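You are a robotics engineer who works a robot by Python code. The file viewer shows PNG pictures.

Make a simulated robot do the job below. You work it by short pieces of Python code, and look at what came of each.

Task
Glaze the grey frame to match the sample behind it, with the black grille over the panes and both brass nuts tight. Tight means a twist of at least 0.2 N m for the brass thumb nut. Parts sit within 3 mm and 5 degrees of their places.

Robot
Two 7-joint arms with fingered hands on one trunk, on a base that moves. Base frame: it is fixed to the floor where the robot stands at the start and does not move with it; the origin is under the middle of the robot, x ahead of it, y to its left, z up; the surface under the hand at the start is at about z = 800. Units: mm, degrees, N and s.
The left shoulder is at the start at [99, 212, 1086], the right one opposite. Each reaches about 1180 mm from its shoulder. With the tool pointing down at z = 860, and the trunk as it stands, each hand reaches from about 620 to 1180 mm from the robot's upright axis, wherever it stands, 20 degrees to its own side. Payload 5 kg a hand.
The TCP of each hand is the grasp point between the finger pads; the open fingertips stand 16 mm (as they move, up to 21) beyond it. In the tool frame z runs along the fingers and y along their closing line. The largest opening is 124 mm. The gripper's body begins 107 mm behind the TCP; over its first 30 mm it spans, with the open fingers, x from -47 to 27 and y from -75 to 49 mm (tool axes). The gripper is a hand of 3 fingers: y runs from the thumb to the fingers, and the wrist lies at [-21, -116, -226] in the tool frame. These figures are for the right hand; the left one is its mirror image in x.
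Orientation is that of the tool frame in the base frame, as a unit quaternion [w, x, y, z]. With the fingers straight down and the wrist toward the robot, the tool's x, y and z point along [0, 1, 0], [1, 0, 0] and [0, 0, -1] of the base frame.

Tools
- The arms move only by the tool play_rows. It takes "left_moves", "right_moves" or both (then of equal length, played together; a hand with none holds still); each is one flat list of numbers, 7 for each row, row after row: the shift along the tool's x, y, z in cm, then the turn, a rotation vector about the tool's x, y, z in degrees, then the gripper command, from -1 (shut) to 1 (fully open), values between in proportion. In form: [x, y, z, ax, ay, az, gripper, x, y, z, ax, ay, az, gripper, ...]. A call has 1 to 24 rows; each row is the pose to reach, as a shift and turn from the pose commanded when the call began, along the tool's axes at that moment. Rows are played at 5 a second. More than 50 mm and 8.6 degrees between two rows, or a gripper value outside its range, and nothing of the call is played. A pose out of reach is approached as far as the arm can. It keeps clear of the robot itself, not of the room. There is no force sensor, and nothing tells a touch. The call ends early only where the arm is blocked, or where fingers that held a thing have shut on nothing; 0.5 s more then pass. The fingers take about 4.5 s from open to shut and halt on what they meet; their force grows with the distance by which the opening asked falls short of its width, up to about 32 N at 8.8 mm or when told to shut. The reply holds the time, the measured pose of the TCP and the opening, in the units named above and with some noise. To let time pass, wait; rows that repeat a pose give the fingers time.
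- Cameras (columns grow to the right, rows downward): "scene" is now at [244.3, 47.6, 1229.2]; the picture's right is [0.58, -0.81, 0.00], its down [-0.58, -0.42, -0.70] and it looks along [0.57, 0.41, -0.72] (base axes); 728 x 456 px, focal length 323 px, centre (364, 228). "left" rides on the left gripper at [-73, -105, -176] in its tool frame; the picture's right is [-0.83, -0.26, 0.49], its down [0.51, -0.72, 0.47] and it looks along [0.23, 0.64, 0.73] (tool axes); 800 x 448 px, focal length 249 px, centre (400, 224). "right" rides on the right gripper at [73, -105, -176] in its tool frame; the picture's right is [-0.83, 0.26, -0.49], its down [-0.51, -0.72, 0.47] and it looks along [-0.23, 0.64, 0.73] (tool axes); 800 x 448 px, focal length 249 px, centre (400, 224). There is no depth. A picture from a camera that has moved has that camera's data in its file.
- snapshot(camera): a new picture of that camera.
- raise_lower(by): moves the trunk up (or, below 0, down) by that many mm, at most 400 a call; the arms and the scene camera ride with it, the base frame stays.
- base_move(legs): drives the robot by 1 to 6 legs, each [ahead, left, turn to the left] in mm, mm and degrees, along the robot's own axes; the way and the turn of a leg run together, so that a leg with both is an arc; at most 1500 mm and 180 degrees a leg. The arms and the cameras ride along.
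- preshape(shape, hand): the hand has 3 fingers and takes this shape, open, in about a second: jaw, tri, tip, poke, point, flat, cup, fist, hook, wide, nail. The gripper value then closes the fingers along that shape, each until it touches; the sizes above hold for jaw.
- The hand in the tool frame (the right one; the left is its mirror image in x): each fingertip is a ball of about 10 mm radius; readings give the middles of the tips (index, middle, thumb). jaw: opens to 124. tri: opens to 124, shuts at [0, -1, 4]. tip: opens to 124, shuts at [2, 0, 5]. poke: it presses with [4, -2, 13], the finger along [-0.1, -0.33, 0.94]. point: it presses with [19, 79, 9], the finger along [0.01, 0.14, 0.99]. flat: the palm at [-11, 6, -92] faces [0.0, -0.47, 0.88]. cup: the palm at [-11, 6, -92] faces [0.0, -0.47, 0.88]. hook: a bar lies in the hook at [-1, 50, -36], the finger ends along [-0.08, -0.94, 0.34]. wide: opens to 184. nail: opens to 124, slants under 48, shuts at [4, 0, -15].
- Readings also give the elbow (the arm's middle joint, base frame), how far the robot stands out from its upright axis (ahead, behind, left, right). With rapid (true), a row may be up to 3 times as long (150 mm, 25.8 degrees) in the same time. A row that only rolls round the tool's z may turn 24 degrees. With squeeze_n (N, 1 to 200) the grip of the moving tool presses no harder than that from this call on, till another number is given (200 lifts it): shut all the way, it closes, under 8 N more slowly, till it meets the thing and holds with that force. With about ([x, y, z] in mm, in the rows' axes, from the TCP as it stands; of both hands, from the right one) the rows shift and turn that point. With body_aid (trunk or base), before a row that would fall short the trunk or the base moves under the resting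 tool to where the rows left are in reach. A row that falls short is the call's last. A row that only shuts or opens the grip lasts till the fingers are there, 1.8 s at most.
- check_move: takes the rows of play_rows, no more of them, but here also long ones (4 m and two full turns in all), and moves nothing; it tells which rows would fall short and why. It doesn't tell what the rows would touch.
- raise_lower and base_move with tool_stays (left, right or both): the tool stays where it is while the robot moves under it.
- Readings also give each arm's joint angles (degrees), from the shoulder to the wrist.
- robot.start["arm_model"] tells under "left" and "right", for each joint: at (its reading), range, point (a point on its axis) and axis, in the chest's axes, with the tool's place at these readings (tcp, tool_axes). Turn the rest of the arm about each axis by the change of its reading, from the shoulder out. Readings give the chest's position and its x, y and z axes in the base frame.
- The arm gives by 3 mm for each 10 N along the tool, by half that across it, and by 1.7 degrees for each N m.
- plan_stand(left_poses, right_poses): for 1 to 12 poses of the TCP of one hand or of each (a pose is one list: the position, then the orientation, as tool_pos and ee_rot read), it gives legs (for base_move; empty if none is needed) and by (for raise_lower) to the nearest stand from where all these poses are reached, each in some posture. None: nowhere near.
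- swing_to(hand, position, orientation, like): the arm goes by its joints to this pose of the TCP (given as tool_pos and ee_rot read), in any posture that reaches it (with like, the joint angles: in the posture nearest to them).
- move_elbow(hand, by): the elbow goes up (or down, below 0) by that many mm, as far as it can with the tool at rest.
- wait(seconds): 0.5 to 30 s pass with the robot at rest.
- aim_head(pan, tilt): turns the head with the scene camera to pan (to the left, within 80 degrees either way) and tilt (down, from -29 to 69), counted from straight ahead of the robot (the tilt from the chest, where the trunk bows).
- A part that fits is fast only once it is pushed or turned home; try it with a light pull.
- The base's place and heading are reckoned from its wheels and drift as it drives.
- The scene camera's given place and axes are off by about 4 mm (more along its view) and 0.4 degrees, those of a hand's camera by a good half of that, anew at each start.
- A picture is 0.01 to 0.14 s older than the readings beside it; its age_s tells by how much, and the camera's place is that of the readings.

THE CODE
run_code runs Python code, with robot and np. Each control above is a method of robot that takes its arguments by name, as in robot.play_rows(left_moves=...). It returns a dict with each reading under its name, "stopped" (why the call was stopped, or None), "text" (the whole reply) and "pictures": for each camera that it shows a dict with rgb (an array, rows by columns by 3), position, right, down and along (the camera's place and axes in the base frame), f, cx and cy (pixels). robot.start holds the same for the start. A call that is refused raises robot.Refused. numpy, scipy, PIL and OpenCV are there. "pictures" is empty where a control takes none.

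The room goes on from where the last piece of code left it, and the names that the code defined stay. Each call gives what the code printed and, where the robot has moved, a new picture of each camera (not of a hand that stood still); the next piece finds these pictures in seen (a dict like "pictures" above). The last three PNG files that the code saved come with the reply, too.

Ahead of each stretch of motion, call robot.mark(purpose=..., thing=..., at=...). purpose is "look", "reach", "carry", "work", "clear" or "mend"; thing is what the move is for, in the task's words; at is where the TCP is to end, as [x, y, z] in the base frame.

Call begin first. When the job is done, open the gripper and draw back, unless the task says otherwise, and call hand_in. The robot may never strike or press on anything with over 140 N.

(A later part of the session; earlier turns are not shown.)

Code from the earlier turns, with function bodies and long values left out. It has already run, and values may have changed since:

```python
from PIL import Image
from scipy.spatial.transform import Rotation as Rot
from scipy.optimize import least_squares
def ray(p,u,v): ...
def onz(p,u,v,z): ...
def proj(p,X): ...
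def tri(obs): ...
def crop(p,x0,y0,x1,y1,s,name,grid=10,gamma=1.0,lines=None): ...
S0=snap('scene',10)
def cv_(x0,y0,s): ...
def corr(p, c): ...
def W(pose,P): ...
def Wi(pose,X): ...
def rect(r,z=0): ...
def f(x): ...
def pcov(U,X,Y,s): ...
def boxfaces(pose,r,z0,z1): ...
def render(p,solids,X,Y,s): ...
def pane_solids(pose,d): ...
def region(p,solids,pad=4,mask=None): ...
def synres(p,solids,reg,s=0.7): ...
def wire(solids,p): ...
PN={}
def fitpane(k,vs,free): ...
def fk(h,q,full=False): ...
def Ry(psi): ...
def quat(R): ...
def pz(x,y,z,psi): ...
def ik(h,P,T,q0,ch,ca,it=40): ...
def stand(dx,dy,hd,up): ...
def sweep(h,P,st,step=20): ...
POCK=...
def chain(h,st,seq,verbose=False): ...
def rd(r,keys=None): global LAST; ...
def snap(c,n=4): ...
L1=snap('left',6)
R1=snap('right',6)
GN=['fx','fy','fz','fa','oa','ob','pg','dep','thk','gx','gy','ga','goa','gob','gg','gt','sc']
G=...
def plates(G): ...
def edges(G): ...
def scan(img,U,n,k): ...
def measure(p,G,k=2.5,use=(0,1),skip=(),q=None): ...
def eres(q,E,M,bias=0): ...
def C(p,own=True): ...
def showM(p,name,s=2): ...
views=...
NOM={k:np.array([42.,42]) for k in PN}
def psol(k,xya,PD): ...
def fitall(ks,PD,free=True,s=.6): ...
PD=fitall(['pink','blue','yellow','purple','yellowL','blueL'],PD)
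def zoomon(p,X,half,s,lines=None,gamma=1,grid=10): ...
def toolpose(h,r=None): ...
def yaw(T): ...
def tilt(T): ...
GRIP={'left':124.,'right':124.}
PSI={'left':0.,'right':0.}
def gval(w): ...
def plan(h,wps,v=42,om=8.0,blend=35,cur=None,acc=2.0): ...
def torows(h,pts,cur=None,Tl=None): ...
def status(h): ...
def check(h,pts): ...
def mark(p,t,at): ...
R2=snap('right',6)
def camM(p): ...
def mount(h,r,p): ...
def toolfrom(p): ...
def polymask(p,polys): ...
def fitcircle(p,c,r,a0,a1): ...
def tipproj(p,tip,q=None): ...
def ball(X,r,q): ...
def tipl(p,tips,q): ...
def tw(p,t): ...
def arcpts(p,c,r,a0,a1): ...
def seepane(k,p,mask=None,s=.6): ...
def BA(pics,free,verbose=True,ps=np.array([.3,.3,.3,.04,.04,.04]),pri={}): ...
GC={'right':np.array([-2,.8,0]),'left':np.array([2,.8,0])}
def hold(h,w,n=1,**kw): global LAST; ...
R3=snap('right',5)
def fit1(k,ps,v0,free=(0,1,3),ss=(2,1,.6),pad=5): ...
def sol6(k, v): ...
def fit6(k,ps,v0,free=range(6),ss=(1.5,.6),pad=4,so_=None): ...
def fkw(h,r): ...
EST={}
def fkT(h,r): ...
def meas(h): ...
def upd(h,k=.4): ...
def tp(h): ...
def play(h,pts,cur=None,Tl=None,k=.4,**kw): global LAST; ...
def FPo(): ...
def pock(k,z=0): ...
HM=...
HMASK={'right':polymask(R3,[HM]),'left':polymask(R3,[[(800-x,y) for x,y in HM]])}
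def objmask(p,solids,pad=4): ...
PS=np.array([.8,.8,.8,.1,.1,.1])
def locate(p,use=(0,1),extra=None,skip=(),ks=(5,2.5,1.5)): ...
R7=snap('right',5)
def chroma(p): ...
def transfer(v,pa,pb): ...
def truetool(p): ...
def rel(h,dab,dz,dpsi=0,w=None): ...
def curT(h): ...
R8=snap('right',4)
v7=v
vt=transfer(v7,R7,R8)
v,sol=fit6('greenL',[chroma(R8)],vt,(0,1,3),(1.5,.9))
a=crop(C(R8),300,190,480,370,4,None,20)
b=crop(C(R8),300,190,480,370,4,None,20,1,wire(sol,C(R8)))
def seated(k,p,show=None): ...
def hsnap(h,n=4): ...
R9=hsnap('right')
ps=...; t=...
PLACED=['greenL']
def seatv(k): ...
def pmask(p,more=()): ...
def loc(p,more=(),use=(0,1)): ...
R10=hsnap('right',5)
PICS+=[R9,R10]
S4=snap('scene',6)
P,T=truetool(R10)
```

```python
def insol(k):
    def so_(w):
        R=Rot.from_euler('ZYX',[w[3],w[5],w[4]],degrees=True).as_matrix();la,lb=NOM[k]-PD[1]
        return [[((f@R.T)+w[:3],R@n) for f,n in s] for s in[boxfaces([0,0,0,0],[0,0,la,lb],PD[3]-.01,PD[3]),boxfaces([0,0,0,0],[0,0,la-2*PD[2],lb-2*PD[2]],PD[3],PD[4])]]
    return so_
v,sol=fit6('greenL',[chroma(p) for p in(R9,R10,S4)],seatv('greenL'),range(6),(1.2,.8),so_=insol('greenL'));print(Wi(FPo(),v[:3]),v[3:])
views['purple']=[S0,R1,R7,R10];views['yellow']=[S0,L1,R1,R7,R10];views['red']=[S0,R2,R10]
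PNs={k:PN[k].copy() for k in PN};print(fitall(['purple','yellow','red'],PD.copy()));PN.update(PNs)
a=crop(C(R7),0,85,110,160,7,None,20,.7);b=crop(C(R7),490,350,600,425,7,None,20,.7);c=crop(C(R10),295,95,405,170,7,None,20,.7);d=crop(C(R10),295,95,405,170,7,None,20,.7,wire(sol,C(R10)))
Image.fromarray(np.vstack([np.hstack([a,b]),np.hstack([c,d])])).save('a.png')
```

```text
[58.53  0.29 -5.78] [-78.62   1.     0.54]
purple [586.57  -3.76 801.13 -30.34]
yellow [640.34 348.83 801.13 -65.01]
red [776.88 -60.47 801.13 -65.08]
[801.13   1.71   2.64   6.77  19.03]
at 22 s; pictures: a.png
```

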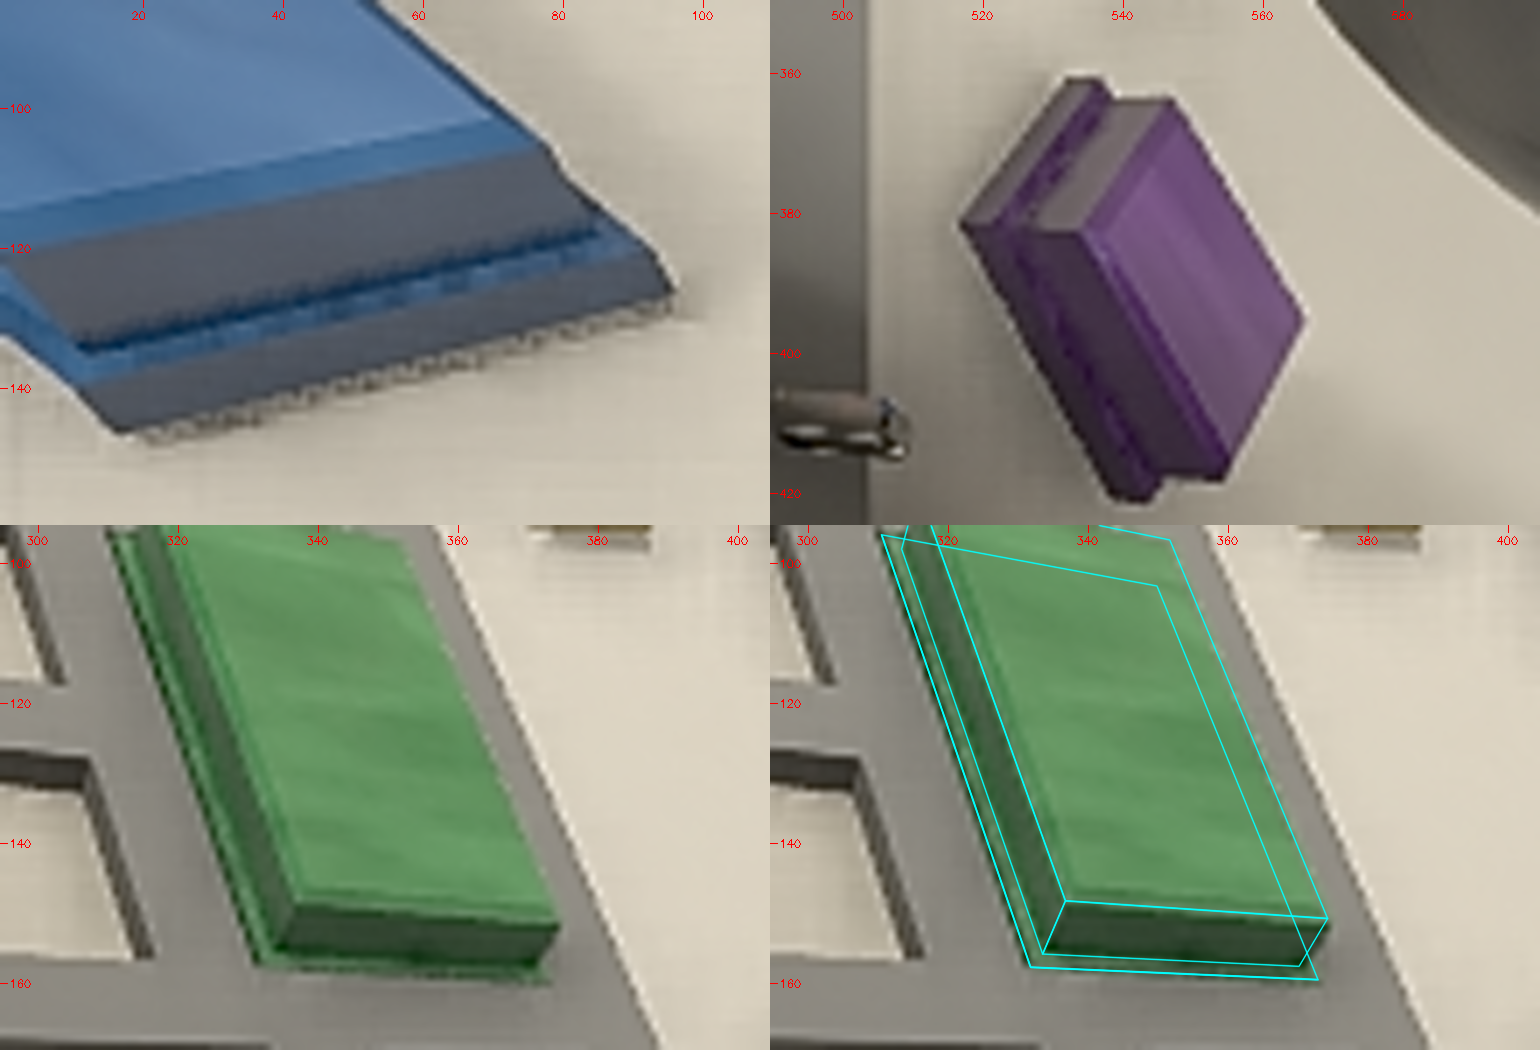

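```python
def frustum(pose,r0,r1,z0,z1):
    T=W(pose,rect(r1,z1));B=W(pose,rect(r0,z0));c=(T.mean(0)+B.mean(0))/2;F=[(T,np.array([0,0,1.]))]
    for i in range(4):
        f=np.array([T[i],T[(i+1)%4],B[(i+1)%4],B[i]]);n=np.cross(f[1]-f[0],f[3]-f[0]);F.append((f,n*np.sign(n[2])))
    return F
def pane_solids(pose,d):
    la,lb,m,hf,h,bw,bh=d;r=np.array([0,0,la-2*m,lb-2*m])
    return [boxfaces(pose,[0,0,la,lb],0,hf),boxfaces(pose,r,hf,h)[1:]+frustum(pose,r,r-[0,0,2*bw,2*bw],h,h+bh)]
PD=np.array([801.2,1.8,2.8,6.7,18.3,2.5,1.5])
PNs={k:PN[k].copy() for k in PN};z=fitall(['purple','yellow','red'],PD.copy());print(z);PN.update(PNs)
if abs(z-PD).max()<1.5:PD[1:]=z[1:]
def insol(k):
    def so_(w):
        R=Rot.from_euler('ZYX',[w[3],w[5],w[4]],degrees=True).as_matrix();s=pane_solids([0,0,0,0],np.r_[NOM[k]-PD[1],PD[2:]])
        return [[((f@R.T)+w[:3],R@n) for f,n in s_] for s_ in[s[0][:1],s[1]]]
    return so_
def seated(k,p,show=None):
    v0=seatv(k);so_=insol(k)
    v,sol=fit6(k,[chroma(p)],v0,(0,1,3),(1.5,.9),so_=so_);e=Wi(FPo(),v[:3])-Wi(FPo(),v0[:3]);print(' seated?',k,e[:2],round(v[3]-v0[3],2))
    if show:Image.fromarray(np.hstack([zoomon(p,v0[:3],80,4,grid=20),zoomon(p,v0[:3],80,4,wire(so_(v0),C(p)),grid=20)])).save(show)
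    return np.abs(e[:2]).max()
v,sol=fit6('greenL',[chroma(p) for p in(R9,R10,S4)],seatv('greenL'),range(6),(1.2,.8),so_=insol('greenL'));print(Wi(FPo(),v[:3]),v[3:])
def seatv(k):return np.r_[pock(k,-7.2),G['fa']-(90 if k=='greenL' else 0),0,0]
def sync(p,k=.7):
    h=p['cam'];P,T=truetool(p);P0,T0=EST[h];EST[h]=(P0+k*(P-P0),Rot.from_rotvec(k*Rot.from_matrix(T@T0.T).as_rotvec()).as_matrix()@T0)
sync(R10)
GC={'right':np.array([-3,-.7,0]),'left':np.array([3,-.7,0])}
ps=-30.5+90;t=np.r_[PN['purple'][:2],PD[0]+20.3]-Ry(ps)@GC['right']
mark('reach','purple pane',t);play('right',plan('right',[(*t,ps,48)],v=14,acc=1.2))
hold('right',0,1,squeeze_n=8)
R11=hsnap('right');loc(R11);v11,sol=fit6('purple',[chroma(R11)],np.r_[PN['purple'],0,0],(0,1,3),(2,.9));print(v11,truetool(R11)[0],t)
def showfit(p,v,sol,name='a.png',half=60,s=6):Image.fromarray(np.hstack([zoomon(p,v[:3],half,s,grid=20),zoomon(p,v[:3],half,s,wire(sol,C(p)),grid=20)])).save(name)
showfit(R11,v11,sol)
```

```text
Traceback (most recent call last):
  File "code30", line 11, in <module>
    PNs={k:PN[k].copy() for k in PN};z=fitall(['purple','yellow','red'],PD.copy());print(z);PN.update(PNs)
                                       ~~~~~~^^^^^^^^^^^^^^^^^^^^^^^^^^^^^^^^^^^^^
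  File "code13", line 15, in fitall
    r=least_squares(f,x0 if free else x0[5:],loss='soft_l1',f_scale=6,max_nfev=30);x=r.x if free else np.r_[PD,r.x]
  File "code13", line 14, in f
    return np.concatenate([synres(p,psol(k,v,x[:5]),g,s) for k,v in zip(ks,x[5:].reshape(-1,3)) for p,g in zip(cs_[k],regs[k])])
                                                                           ~~~~~~~~~~~~~^^^^^^
ValueError: cannot reshape array of size 11 into shape (3)
at 22 s; pictures: none, as the robot has not moved
```

```python
def fitall(ks,PD,s=.6):
    n=len(PD);x0=np.r_[PD,np.ravel([PN[k][[0,1,3]] for k in ks])]
    cs_={k:[C(p) for p in views[k]] for k in ks}
    regs={k:[region(p,psol(k,PN[k][[0,1,3]],PD),3,p.get('mask')) for p in cs_[k]] for k in ks}
    f=lambda x:np.concatenate([synres(p,psol(k,v,x[:n]),g,s) for k,v in zip(ks,x[n:].reshape(-1,3)) for p,g in zip(cs_[k],regs[k])])
    x=least_squares(f,x0,loss='soft_l1',f_scale=6,max_nfev=30).x;print(x[n:].reshape(-1,3));return x[:n]
z=fitall(['purple','yellow','red'],PD.copy());print(z)
if abs(z-PD).max()<1.5:PD[1:]=z[1:]
def insol(k):
    def so_(w):
        R=Rot.from_euler('ZYX',[w[3],w[5],w[4]],degrees=True).as_matrix();s=pane_solids([0,0,0,0],np.r_[NOM[k]-PD[1],PD[2:]])
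        return [[((f@R.T)+w[:3],R@n) for f,n in s_] for s_ in[s[0][:1],s[1]]]
    return so_
def seated(k,p,show=None):
    v0=seatv(k);so_=insol(k)
    v,sol=fit6(k,[chroma(p)],v0,(0,1,3),(1.5,.9),so_=so_);e=Wi(FPo(),v[:3])-Wi(FPo(),v0[:3]);print(' seated?',k,e[:2],round(v[3]-v0[3],2))
    if show:Image.fromarray(np.hstack([zoomon(p,v0[:3],80,4,grid=20),zoomon(p,v0[:3],80,4,wire(so_(v0),C(p)),grid=20)])).save(show)
    return np.abs(e[:2]).max()
v,sol=fit6('greenL',[chroma(p) for p in(R9,R10,S4)],seatv('greenL'),range(6),(1.2,.8),so_=insol('greenL'));print(Wi(FPo(),v[:3]),v[3:])
def seatv(k):return np.r_[pock(k,-7.2),G['fa']-(90 if k=='greenL' else 0),0,0]
def sync(p,k=.7):
    h=p['cam'];P,T=truetool(p);P0,T0=EST[h];EST[h]=(P0+k*(P-P0),Rot.from_rotvec(k*Rot.from_matrix(T@T0.T).as_rotvec()).as_matrix()@T0)
def showfit(p,v,sol,name='a.png',half=60,s=6):Image.fromarray(np.hstack([zoomon(p,v[:3],half,s,grid=20),zoomon(p,v[:3],half,s,wire(sol,C(p)),grid=20)])).save(name)
sync(R10)
GC={'right':np.array([-3,-.7,0]),'left':np.array([3,-.7,0])}
ps=-30.5+90;t=np.r_[PN['purple'][:2],PD[0]+19.8]-Ry(ps)@GC['right']
mark('reach','purple pane',t);play('right',plan('right',[(*t,ps,48)],v=14,acc=1.2))
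hold('right',0,1,squeeze_n=8)
R11=hsnap('right');loc(R11);v11,sol=fit6('purple',[chroma(R11)],np.r_[PN['purple'],0,0],(0,1,3),(2,.9));print(v11,truetool(R11)[0],t)
showfit(R11,v11,sol)
```

```text
[[586.61  -3.66 -30.28]
 [640.41 348.78 -64.94]
 [776.81 -60.6  -65.12]]
[801.16   1.66   2.59   6.74  18.78   2.01   0.85]
[58.44  0.36 -6.58] [-78.6    0.63   0.65]
 meas-cmd [array([-1.01,  0.44,  0.7 ]), array([-1.27, -1.53,  0.3 ]), array([-3.26,  1.21,  0.05])] [array([-0.05,  0.25,  0.37]), array([-0.09,  0.25,  0.26]), array([-0.09,  0.3 ,  0.35])]
right t 23.5 stop None pos [583.67  -1.73 821.14] read [583.4, -1.3, 821.7] psi 59.63 tilt [-0.11 -0.03] w 48.9 
 tips [[9.5, 34.0, 5.0], [-14.9, 33.6, 4.4], [-0.9, -34.9, 3.1]] q [91.6, 43.5, -98.4, 114.9, 53.3, -41.6, 22.8] chest [36.4, 0.4, 1302.9]
right t 25.1 stop None pos [583.67  -1.73 821.14] read [583.7, -1.1, 822.2] psi 59.63 tilt [-0.11 -0.03] w 31.9 
 tips [[9.3, 25.6, 5.6], [-14.6, 24.0, 4.3], [-0.3, -27.6, 3.4]] q [91.6, 43.5, -98.4, 114.9, 53.2, -41.5, 22.8] chest [36.4, 0.4, 1303.0]
 located right 990 0.13 [ 0.01 -0.41  1.7  -0.05  0.03 -0.03]
[586.25  -4.97 801.34 -31.65   0.     0.  ] [584.36  -2.16 820.66] [584.41  -1.74 821.  ]
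at 25 s; pictures: scene, right, a.png
```

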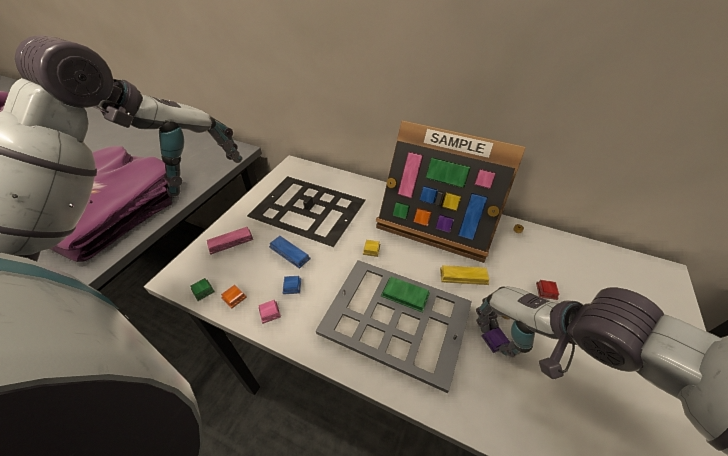

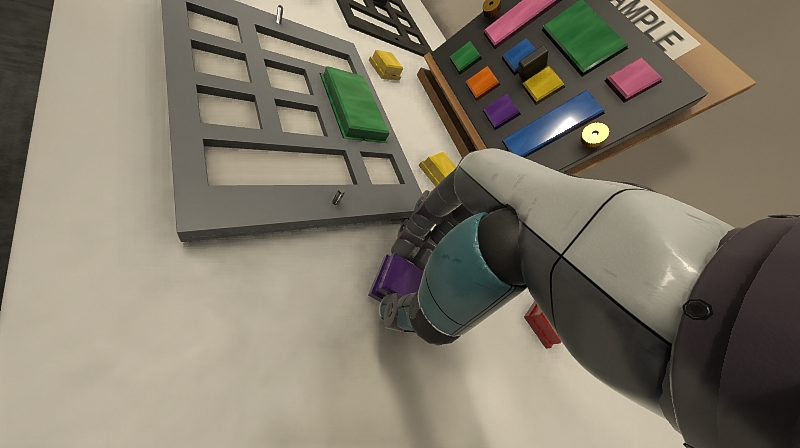

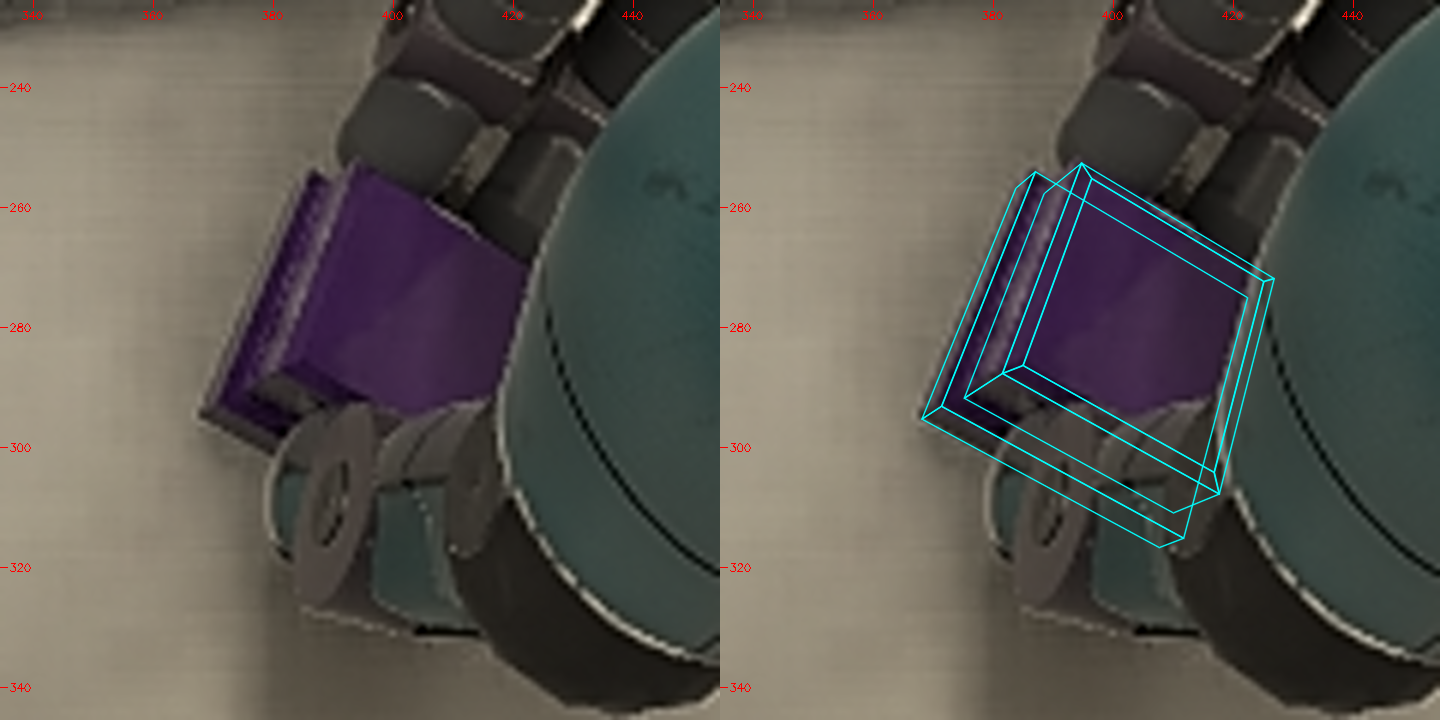

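```python
HM2=[(375,322),(377,300),(390,290),(414,289),(420,269),(396,250),(388,251),(388,236)]+HM[7:]
HMASK2={'right':polymask(R3,[HM2]),'left':polymask(R3,[[(800-x,y) for x,y in HM2]])}
def hsnap(h,n=4):
    p=snap(h,n);p['mask']=HMASK2[h];return p
def vR(v):return Rot.from_euler('ZYX',[v[3],v[5],v[4]],degrees=True).as_matrix()
def wrap(a,m):return (a+m/2)%m-m/2
def carrytarget(h,k,p,v,ps0,z=7):
    P,T=truetool(p);off=T.T@(v[:3]-P);ps=ps0+wrap(yaw(T)-v[3],90);return pock(k,z)-Ry(ps)@off,ps
def hover(h,k,pg,vg):
    p=hsnap(h,5);vt=transfer(vg,pg,p);loc(p,[sol6(k,vt)]);vt=transfer(vg,pg,p)
    vc0,_=fit6(k,[chroma(pg)],vg,(0,1,3),(.9,));vc0=transfer(vc0,pg,p)
    vc,_=fit6(k,[chroma(p)],vt,(0,1,3),(1.5,.9));v=vt+(vc-vc0);sync(p)
    c=np.r_[np.array(POCK[k][:2])*G['sc'],0]
    for n,w in(('carried',vt),('chroma',vc),('est',v)):print(' ',n,Wi(FPo(),w[:3])-c,round(wrap(w[3]-G['fa'],90),2),w[4:])
    showfit(p,v,sol6(k,v),half=60 if NOM[k][0]<50 else 90,s=6 if NOM[k][0]<50 else 4);return p,v
R11['mask']=HMASK2['right'];v11,sol=fit6('purple',[R11],v11,(0,1,3),(.6,));print(v11)
sync(R11);t,ps=carrytarget('right','purple',R11,v11,G['fa']+90);P=EST['right'][0]
pts=plan('right',[(P[0],P[1],882,PSI['right'],0,22),(t[0],t[1],882,ps,0),(*t,ps,0,20)],blend=30)
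check('right',pts);mark('carry','purple pane',t-[0,0,11]);play('right',pts)
R12,v12=hover('right','purple',R11,v11)
```

```text
[585.76  -4.45 801.34 -31.94   0.     0.  ]
12 rows: every row is in reach
right fingertips at the last pose, as now bent (base frame): [[431.0, 174.0, 840.0], [455.0, 178.0, 840.0], [451.0, 125.0, 842.0]]
 meas-cmd [array([-0.55,  2.  ,  0.07]), array([ 1.31,  1.04, -1.07]), array([-2.14,  1.52, -0.73])] [array([-0.24,  0.09,  0.05]), array([-0.08, -0.04,  0.08]), array([-0.18,  0.04,  0.08])]
right t 27.9 stop None pos [445.96 151.71 843.8 ] read [445.6, 153.1, 844.1] psi 102.84 tilt [-0.01 -0.07] w 31.6 
 tips [[9.3, 25.6, 5.6], [-14.6, 24.0, 4.3], [-0.3, -27.6, 3.4]] q [96.8, 25.5, -103.7, 115.3, 77.2, -42.0, -13.6] chest [36.5, 0.6, 1302.9]
 located right 296 0.11 [-1.55 -1.3  -1.47 -0.14 -0.08  0.02]
  carried [-0.77 -0.32  6.55] 0.03 [-0.08 -0.07]
  chroma [-0.12 -1.03  6.55] -0.11 [-0.08 -0.07]
  est [-0.75 -0.93  6.55] 0.13 [-0.08 -0.07]
at 28 s; pictures: scene, right, a.png
```

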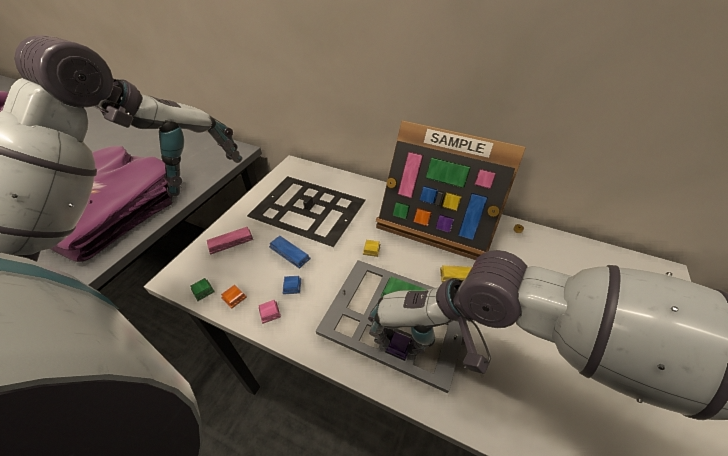

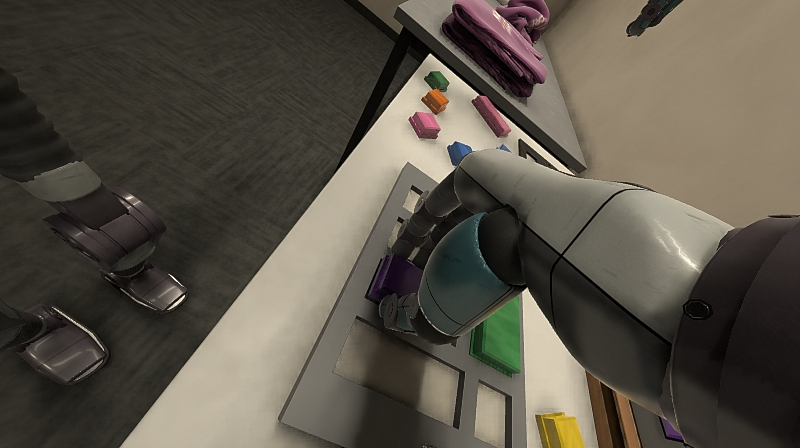

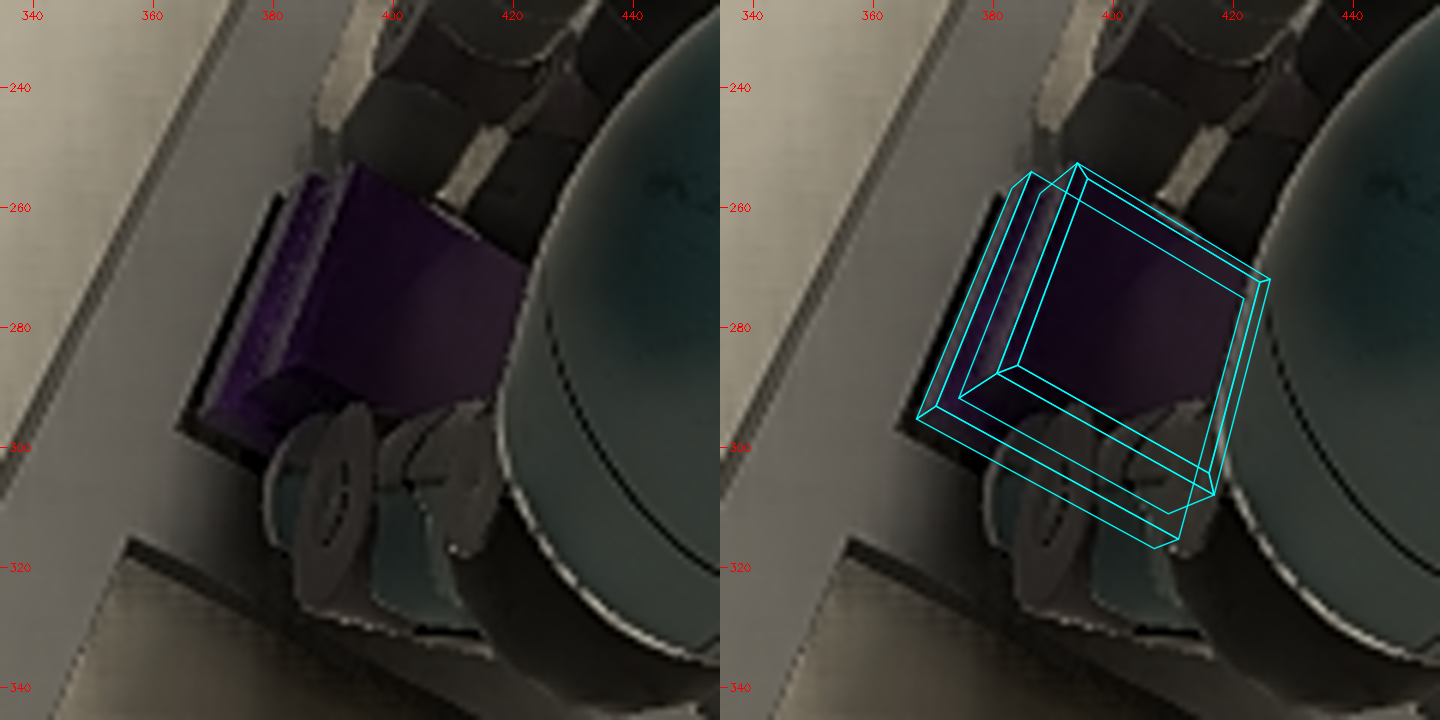

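```python
def lower(h,k,p,v,depth=4.,dab=None):
    e=Wi(FPo(),v[:3])-np.r_[np.array(POCK[k][:2])*G['sc'],0];da=wrap(v[3]-G['fa'],90);tips0=np.array(LAST[h+'_fingertips'])
    t=rel(h,-e[:2] if dab is None else dab,-e[2]-depth,-da);mark('carry',NAME[k],t)
    play(h,plan(h,[t],v=5,acc=.8),Tl=curT(h),k=.1)
    p2=hsnap(h);loc(p2,[sol6(k,v-[0,0,10,0,0,0])]);vt=transfer(v,p,p2)
    vc0,_=fit6(k,[chroma(p)],v,(0,1,3),(.9,));vc0=transfer(vc0,p,p2);vc,_=fit6(k,[chroma(p2)],vt,(0,1,3),(1.5,.9))
    e=Wi(FPo(),vt[:3])-np.r_[np.array(POCK[k][:2])*G['sc'],0];dt=np.abs(np.array(LAST[h+'_fingertips'])-tips0).max()
    print(' now',e,round(wrap(vt[3]-G['fa'],90),2),'slip',(vc-vc0)[[0,1,3]],'tips moved',dt.round(1))
    showfit(p2,vt,sol6(k,vt),'a.png',half=60 if NOM[k][0]<50 else 90,s=6 if NOM[k][0]<50 else 4)
    return p2,vt,(e[2]<-1.5 and np.linalg.norm((vc-vc0)[:2])<1 and dt<1)
NAME={'pinkL':'long pink pane','blueL':'long blue pane','greenL':'large green pane',**{k:'small %s pane'%k for k in('pink','blue','yellow','green','orange','purple')}}
R13,v13,ok=lower('right','purple',R12,transfer(v11,R11,R12))
if ok:
    mark('clear',NAME['purple'],EST['right'][0]+[0,0,45]);hold('right',38,1)
    R14=hsnap('right');loc(R14,[sol6('purple',v13)]);seated('purple',R14,'b.png')
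```

```text
meas-cmd [array([-1.19,  1.62,  1.2 ]), array([1.97, 0.36, 0.43]), array([-1.59,  1.86,  1.13])] [array([-0.05,  0.12,  0.05]), array([ 0.09,  0.01, -0.01]), array([0.09, 0.11, 0.01])]
right t 28.8 stop None pos [446.26 151.6  833.19] read [445.1, 153.1, 834.3] psi 102.81 tilt [ 0.02 -0.18] w 31.6 
 tips [[9.3, 25.6, 5.6], [-14.6, 24.0, 4.3], [-0.3, -27.6, 3.4]] q [96.6, 25.2, -104.5, 114.6, 76.9, -41.1, -13.8] chest [36.6, 0.3, 1302.6]
 located right 338 0.13 [-1.69 -1.41 -0.96 -0.03 -0.06  0.  ]
 now [-0.27 -0.02 -3.13] 0.0 slip [-0.08 -0.18 -0.12] tips moved 0.0
right t 30.1 stop None pos [446.26 151.6  833.19] read [445.3, 153.0, 834.5] psi 102.81 tilt [ 0.02 -0.18] w 36.5 
 tips [[9.7, 28.2, 4.6], [-16.0, 28.5, 5.3], [-0.1, -30.4, 3.6]] q [96.6, 25.2, -104.5, 114.6, 76.8, -41.1, -13.8] chest [36.5, 0.4, 1302.7]
 located right 340 0.12 [-1.71 -1.35 -1.03 -0.03 -0.07  0.  ]
 seated? purple [0.28 0.02] -0.01
at 30 s; pictures: scene, right, a.png, b.png
```

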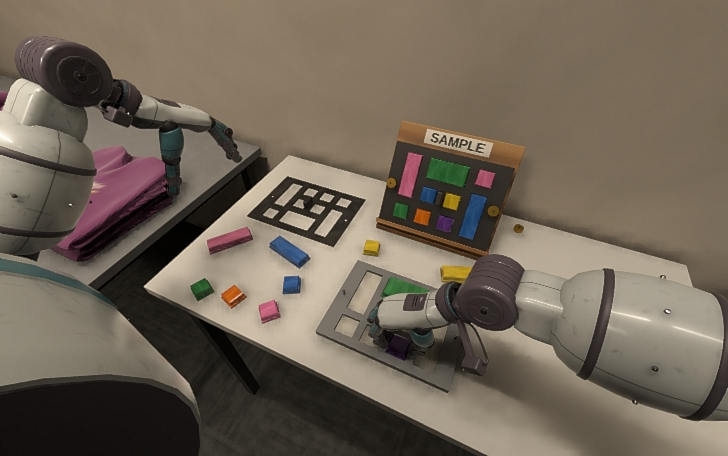

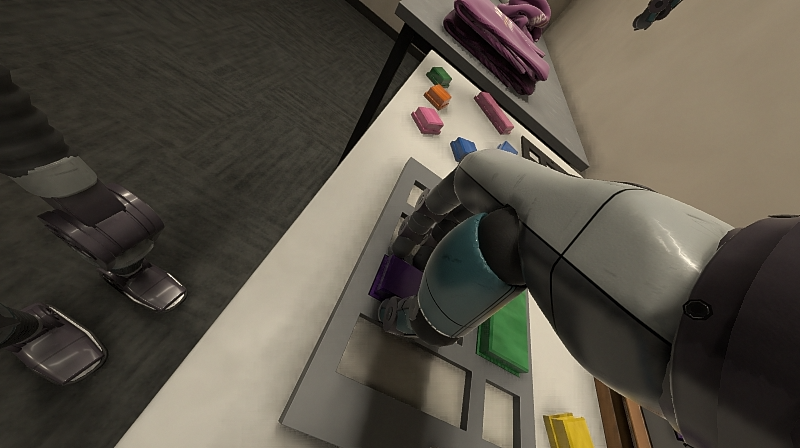

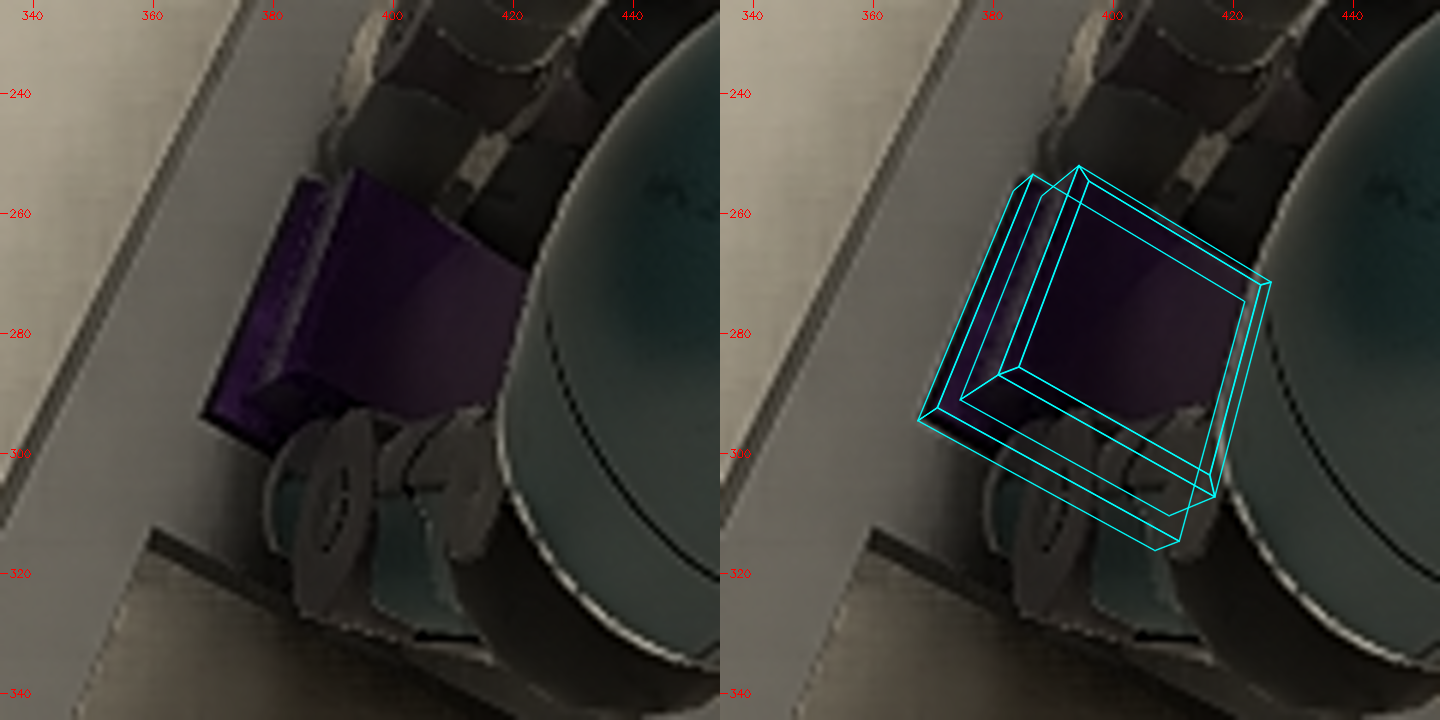

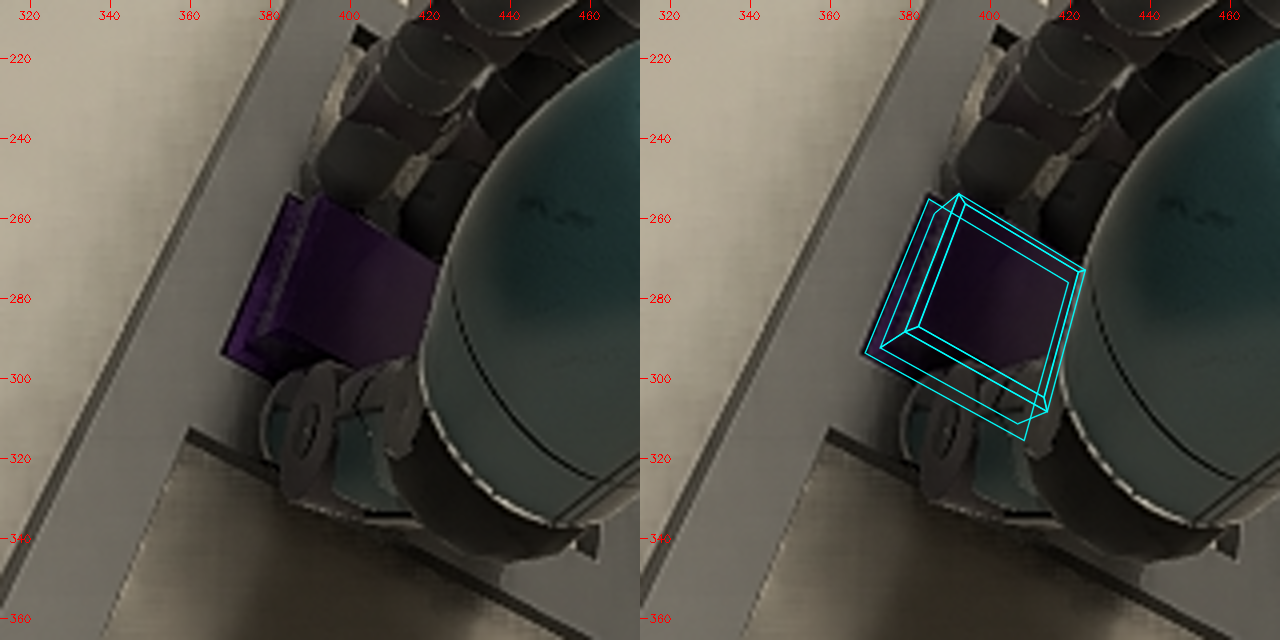

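```python
PLACED.append('purple');PICS+=[R11,R14]
P=EST['right'][0];pts=plan('right',[(P[0],P[1],890,PSI['right'],38,22),(650,-45,890,60,44)],blend=35)
mark('clear',NAME['purple'],[650,-45,890]);play('right',pts)
k='blueL';ps=PN[k][3]+90;t=np.r_[PN[k][:2],852]-Ry(ps)@GC['left']
pts=plan('left',[(t[0]-5,t[1]+8,930,ps,48),(*t,ps,48,18)],blend=70,v=26);pts[:,4]=48
check('left',pts);mark('reach',NAME[k],t-[0,0,31]);r=play('left',pts)
```

```text
meas-cmd [array([ 0.4, -0.7, -0.9]), array([ 2.95, -0.8 , -0.8 ]), array([-0.99,  0.37, -0.03])] [array([0.2 , 0.3 , 0.09]), array([ 0.24,  0.26, -0.06]), array([ 0.28,  0.32, -0.07])]
right t 32.8 stop None pos [650.31 -45.15 889.77] read [650.4, -45.7, 889.1] psi 59.99 tilt [-0.12  0.1 ] w 43.3 
 tips [[8.9, 31.5, 4.9], [-15.4, 30.9, 4.5], [0.1, -31.8, 4.2]] q [100.5, 46.4, -98.6, 110.1, 71.8, -40.3, 8.7] chest [36.5, 0.4, 1303.0]
14 rows: every row is in reach
left fingertips at the last pose, as now bent (base frame): [[577.0, 501.0, 848.0], [578.0, 526.0, 847.0], [435.0, 516.0, 850.0]]
 meas-cmd [array([ 0.92, -1.09, -1.2 ]), array([ 1.01, -0.52, -0.81]), array([-0.22, -0.36, -0.43])] [array([0.09, 0.24, 0.19]), array([0.14, 0.25, 0.22]), array([0.03, 0.21, 0.18])]
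left t 36.0 stop None pos [506.51 513.13 851.67] read [507.2, 512.3, 850.8] psi -2.54 tilt [-0.09  0.03] w 47.5 
 tips [[-9.1, 32.9, 4.7], [15.3, 33.8, 5.1], [-0.2, -35.1, 3.9]] q [3.7, 38.1, 26.5, 120.8, 46.5, -75.0, -1.5] chest [36.4, 0.4, 1303.0]
at 36 s; pictures: scene, right, left
```

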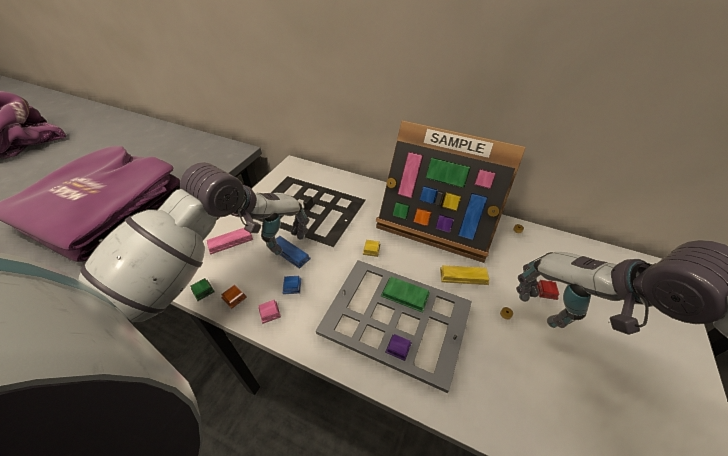

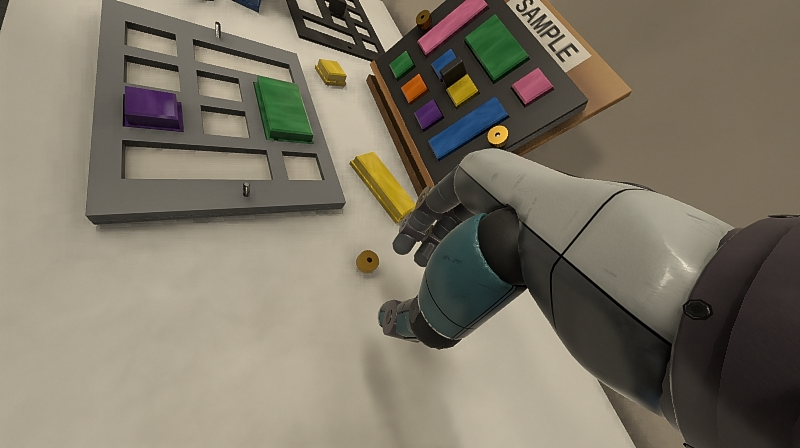

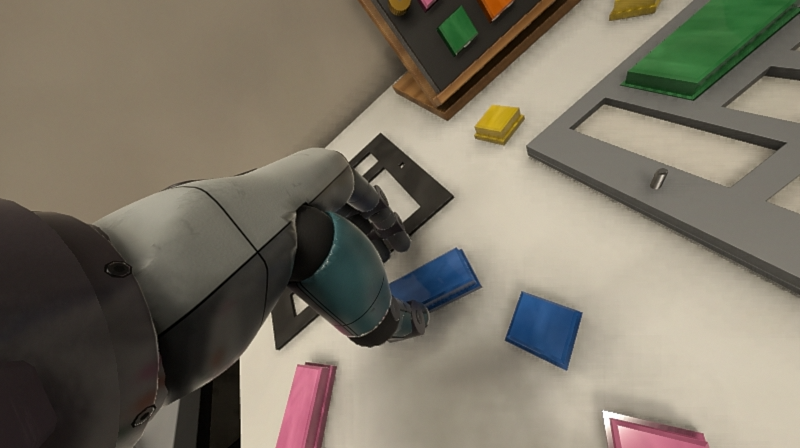

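```python
RW=hsnap('right',6);loc(RW);seated('purple',RW)
L2=hsnap('left',5);loc(L2)
for k in('blueL','blue','yellow'):print(k,seepane(k,L2,L2['mask']))
PICS+=[RW,L2];BA(PICS,GN,ps=PS)
def grasp(h,k,p,ps,w=48,dz=19.8):
    v,_=fit6(k,[p],np.r_[PN[k],0,0],(0,1,3),(1.5,.6));print(' seen',v[:4],'known',PN[k]);sync(p)
    assert np.linalg.norm(v[:2]-PN[k][:2])<3
    ps=ps+wrap(v[3]-ps,90)*.5;t=np.r_[v[:2],PD[0]+dz]-Ry(ps)@GC[h]
    mark('reach',NAME[k],t);play(h,plan(h,[(*t,ps,w)],v=14,acc=1.2));hold(h,0,1,squeeze_n=8)
    pg=hsnap(h,5);loc(pg);vg,sol=fit6(k,[chroma(pg)],v,(0,1,3),(2,));vg,sol=fit6(k,[pg],vg,(0,1,3),(.6,));sync(pg)
    P,T=truetool(pg);print(' held',vg[:4],'in tool',T.T@(vg[:3]-P),round(wrap(vg[3]-yaw(T),90),2));showfit(pg,vg,sol,'c.png',half=60 if NOM[k][0]<50 else 90,s=6 if NOM[k][0]<50 else 4)
    return pg,vg,(np.linalg.norm((vg-v)[:2])<4 and 29<LAST[h+'_grip_width']<35)
pg,vg,ok=grasp('left','blueL',L2,PSI['left']);print(ok)
```

```text
located right 944 0.14 [-1.15  0.13 -0.76 -0.05  0.04  0.01]
 seated? purple [0.28 0.38] 0.34
 located left 500 0.13 [-0.18 -0.65  0.45 -0.    0.08 -0.03]
blueL [ 0.53 -0.24]
blue [-0.05  0.22]
yellow [0.26 0.07]
fx=507.288(0.41) fy=191.740(0.30) fz=817.813(0.67) fa=11.110(0.06) oa=208.295(0.19) ob=284.415(0.24) pg=-0.067(0.02) dep=7.879(0.06) thk=16.725(0.10) gx=663.219(0.67) gy=596.246(0.41) ga=191.292(0.06) goa=208.308(0.24) gob=284.294(0.27) gg=-4.416(0.10) gt=4.900(0.10) sc=1.002(0.00) rball 8.94
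scene [ 3.16  3.35  1.89 -0.02  0.09 -0.13] [0.79 0.74 0.77 0.06 0.07 0.07] -0.16
left [-1.29  0.11  0.48 -0.23 -0.14 -0.32] [0.62 0.6  0.81 0.07 0.06 0.07] -0.16
right [-1.66 -0.28  1.73 -0.04 -0.09  0.09] [0.43 0.44 0.6  0.05 0.05 0.05] 0.01
scene 568 0.09 [ 0.24  0.39  0.08  0.01 -0.01  0.01]
right 658 0.12 [-0.23 -0.69 -0.23  0.06 -0.02  0.  ]
right 683 0.11 [ 0.21  0.83  0.17  0.07  0.04 -0.04]
right 1041 0.13 [ 0.73 -0.66 -0.9  -0.03  0.01  0.  ]
right 990 0.12 [ 0.51 -0.24  1.67 -0.02  0.01 -0.02]
right 340 0.12 [-1.13 -0.99 -1.   -0.02 -0.06  0.  ]
right 944 0.13 [-0.77  0.3  -0.74 -0.03  0.02  0.02]
left 500 0.11 [-0.13 -0.37  0.21 -0.01  0.06 -0.03]
 seen [505.7  516.03 801.09 -92.14] known [506.09 516.18 801.09 -92.62]
 meas-cmd [array([-0.18,  0.69, -0.39]), array([-1.36, -0.28,  0.72]), array([-0.97,  0.37,  0.46])] [array([-0.09, -0.4 , -0.21]), array([-0.07, -0.32, -0.08]), array([-0.02, -0.42, -0.18])]
left t 37.1 stop None pos [505.94 513.11 820.99] read [506.1, 513.7, 820.5] psi -2.44 tilt [ 0.15 -0.02] w 47.5 
 tips [[-9.1, 32.9, 4.7], [15.3, 33.8, 5.1], [-0.2, -35.1, 3.9]] q [2.6, 36.4, 25.4, 118.9, 45.3, -71.3, -3.5] chest [36.3, 0.4, 1302.9]
left t 38.6 stop None pos [505.94 513.11 820.99] read [505.9, 513.6, 820.5] psi -2.44 tilt [ 0.15 -0.02] w 31.1 
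 tips [[-8.1, 25.0, 4.8], [15.3, 25.4, 4.4], [-1.1, -26.6, 4.0]] q [2.6, 36.3, 25.5, 118.9, 45.3, -71.3, -3.5] chest [36.3, 0.4, 1303.0]
 located left 446 0.12 [-0.06 -0.85  1.61  0.01 -0.09 -0.01]
 held [505.94 515.95 801.09 -92.21] in tool [ 3.1  -0.81 19.98] 0.22
True
at 39 s; pictures: scene, left, c.png
```

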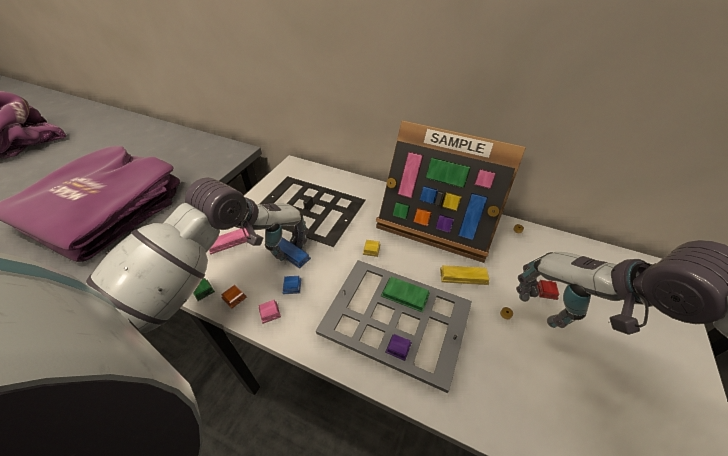

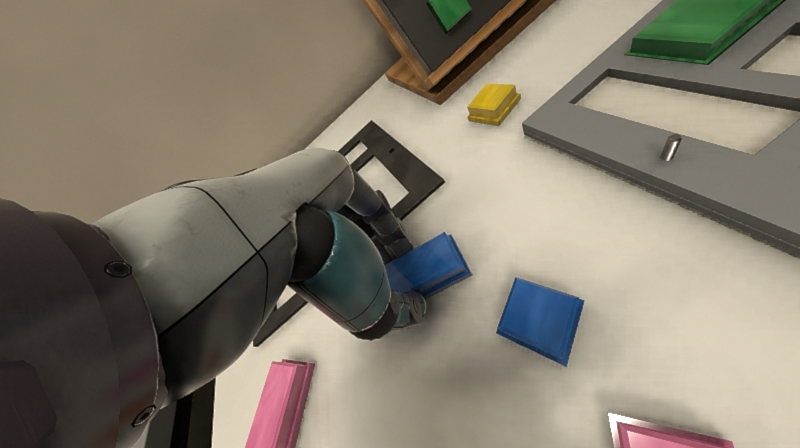

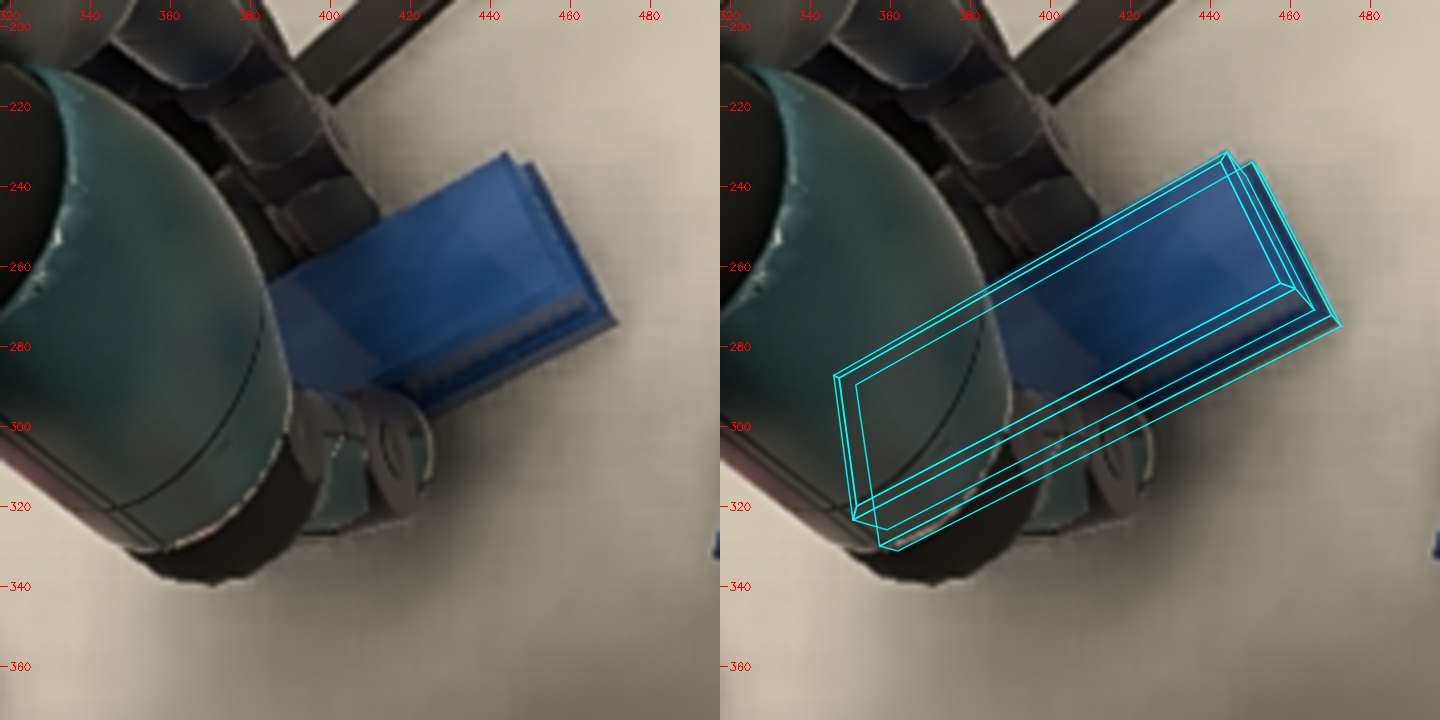

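```python
def carry(h,k,pg,vg,ps0,zc=886):
    t,ps=carrytarget(h,k,pg,vg,ps0);P=EST[h][0]
    pts=plan(h,[(P[0],P[1],zc,PSI[h],0,22),(t[0],t[1],zc,ps,0),(*t,ps,0,18)],blend=30)
    txt=robot.check_move(**{h+'_moves':torows(h,pts)})['text'];assert 'every row is in reach' in txt,txt
    mark('carry',NAME[k],t-[0,0,11]);play(h,pts);return hover(h,k,pg,vg)
ph,vh=carry('left','blueL',pg,vg,G['fa']-90)
def side(k,v,name='b.png'):
    p=hsnap('right',4);p['d']=RW['d'].copy();loc(p,[sol6(k,v)]);showfit(p,v,sol6(k,v),name,90,4);return p
pr=side('blueL',vh)
```

```text
meas-cmd [array([-1.68,  0.3 , -0.09]), array([-1.94,  1.29, -0.23]), array([-2.37,  0.84,  0.2 ])] [array([-0.02,  0.23,  0.13]), array([-0.06,  0.08,  0.09]), array([-0.12,  0.09,  0.04])]
left t 42.4 stop None pos [491.88  99.52 844.77] read [491.0, 99.5, 844.7] psi -79.07 tilt [-0.05 -0.03] w 31.9 
 tips [[-8.1, 25.0, 4.8], [15.3, 25.4, 4.4], [-1.1, -26.8, 4.4]] q [32.8, 34.7, -23.8, 125.0, 62.4, -84.6, -33.8] chest [36.6, 0.3, 1303.2]
 located left 81 0.17 [-1.89 -0.31  1.99  0.07 -0.05  0.  ]
  carried [ 0.23 -0.69  6.57] 0.08 [-0.27 -0.05]
  chroma [ 0.28 -1.63  6.57] -0.27 [-0.27 -0.05]
  est [ 0.16 -0.77  6.57] 0.56 [-0.27 -0.05]
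 located right 390 0.13 [-0.7   0.37 -0.87 -0.02  0.03 -0.01]
at 42 s; pictures: scene, left, a.png, b.png
```

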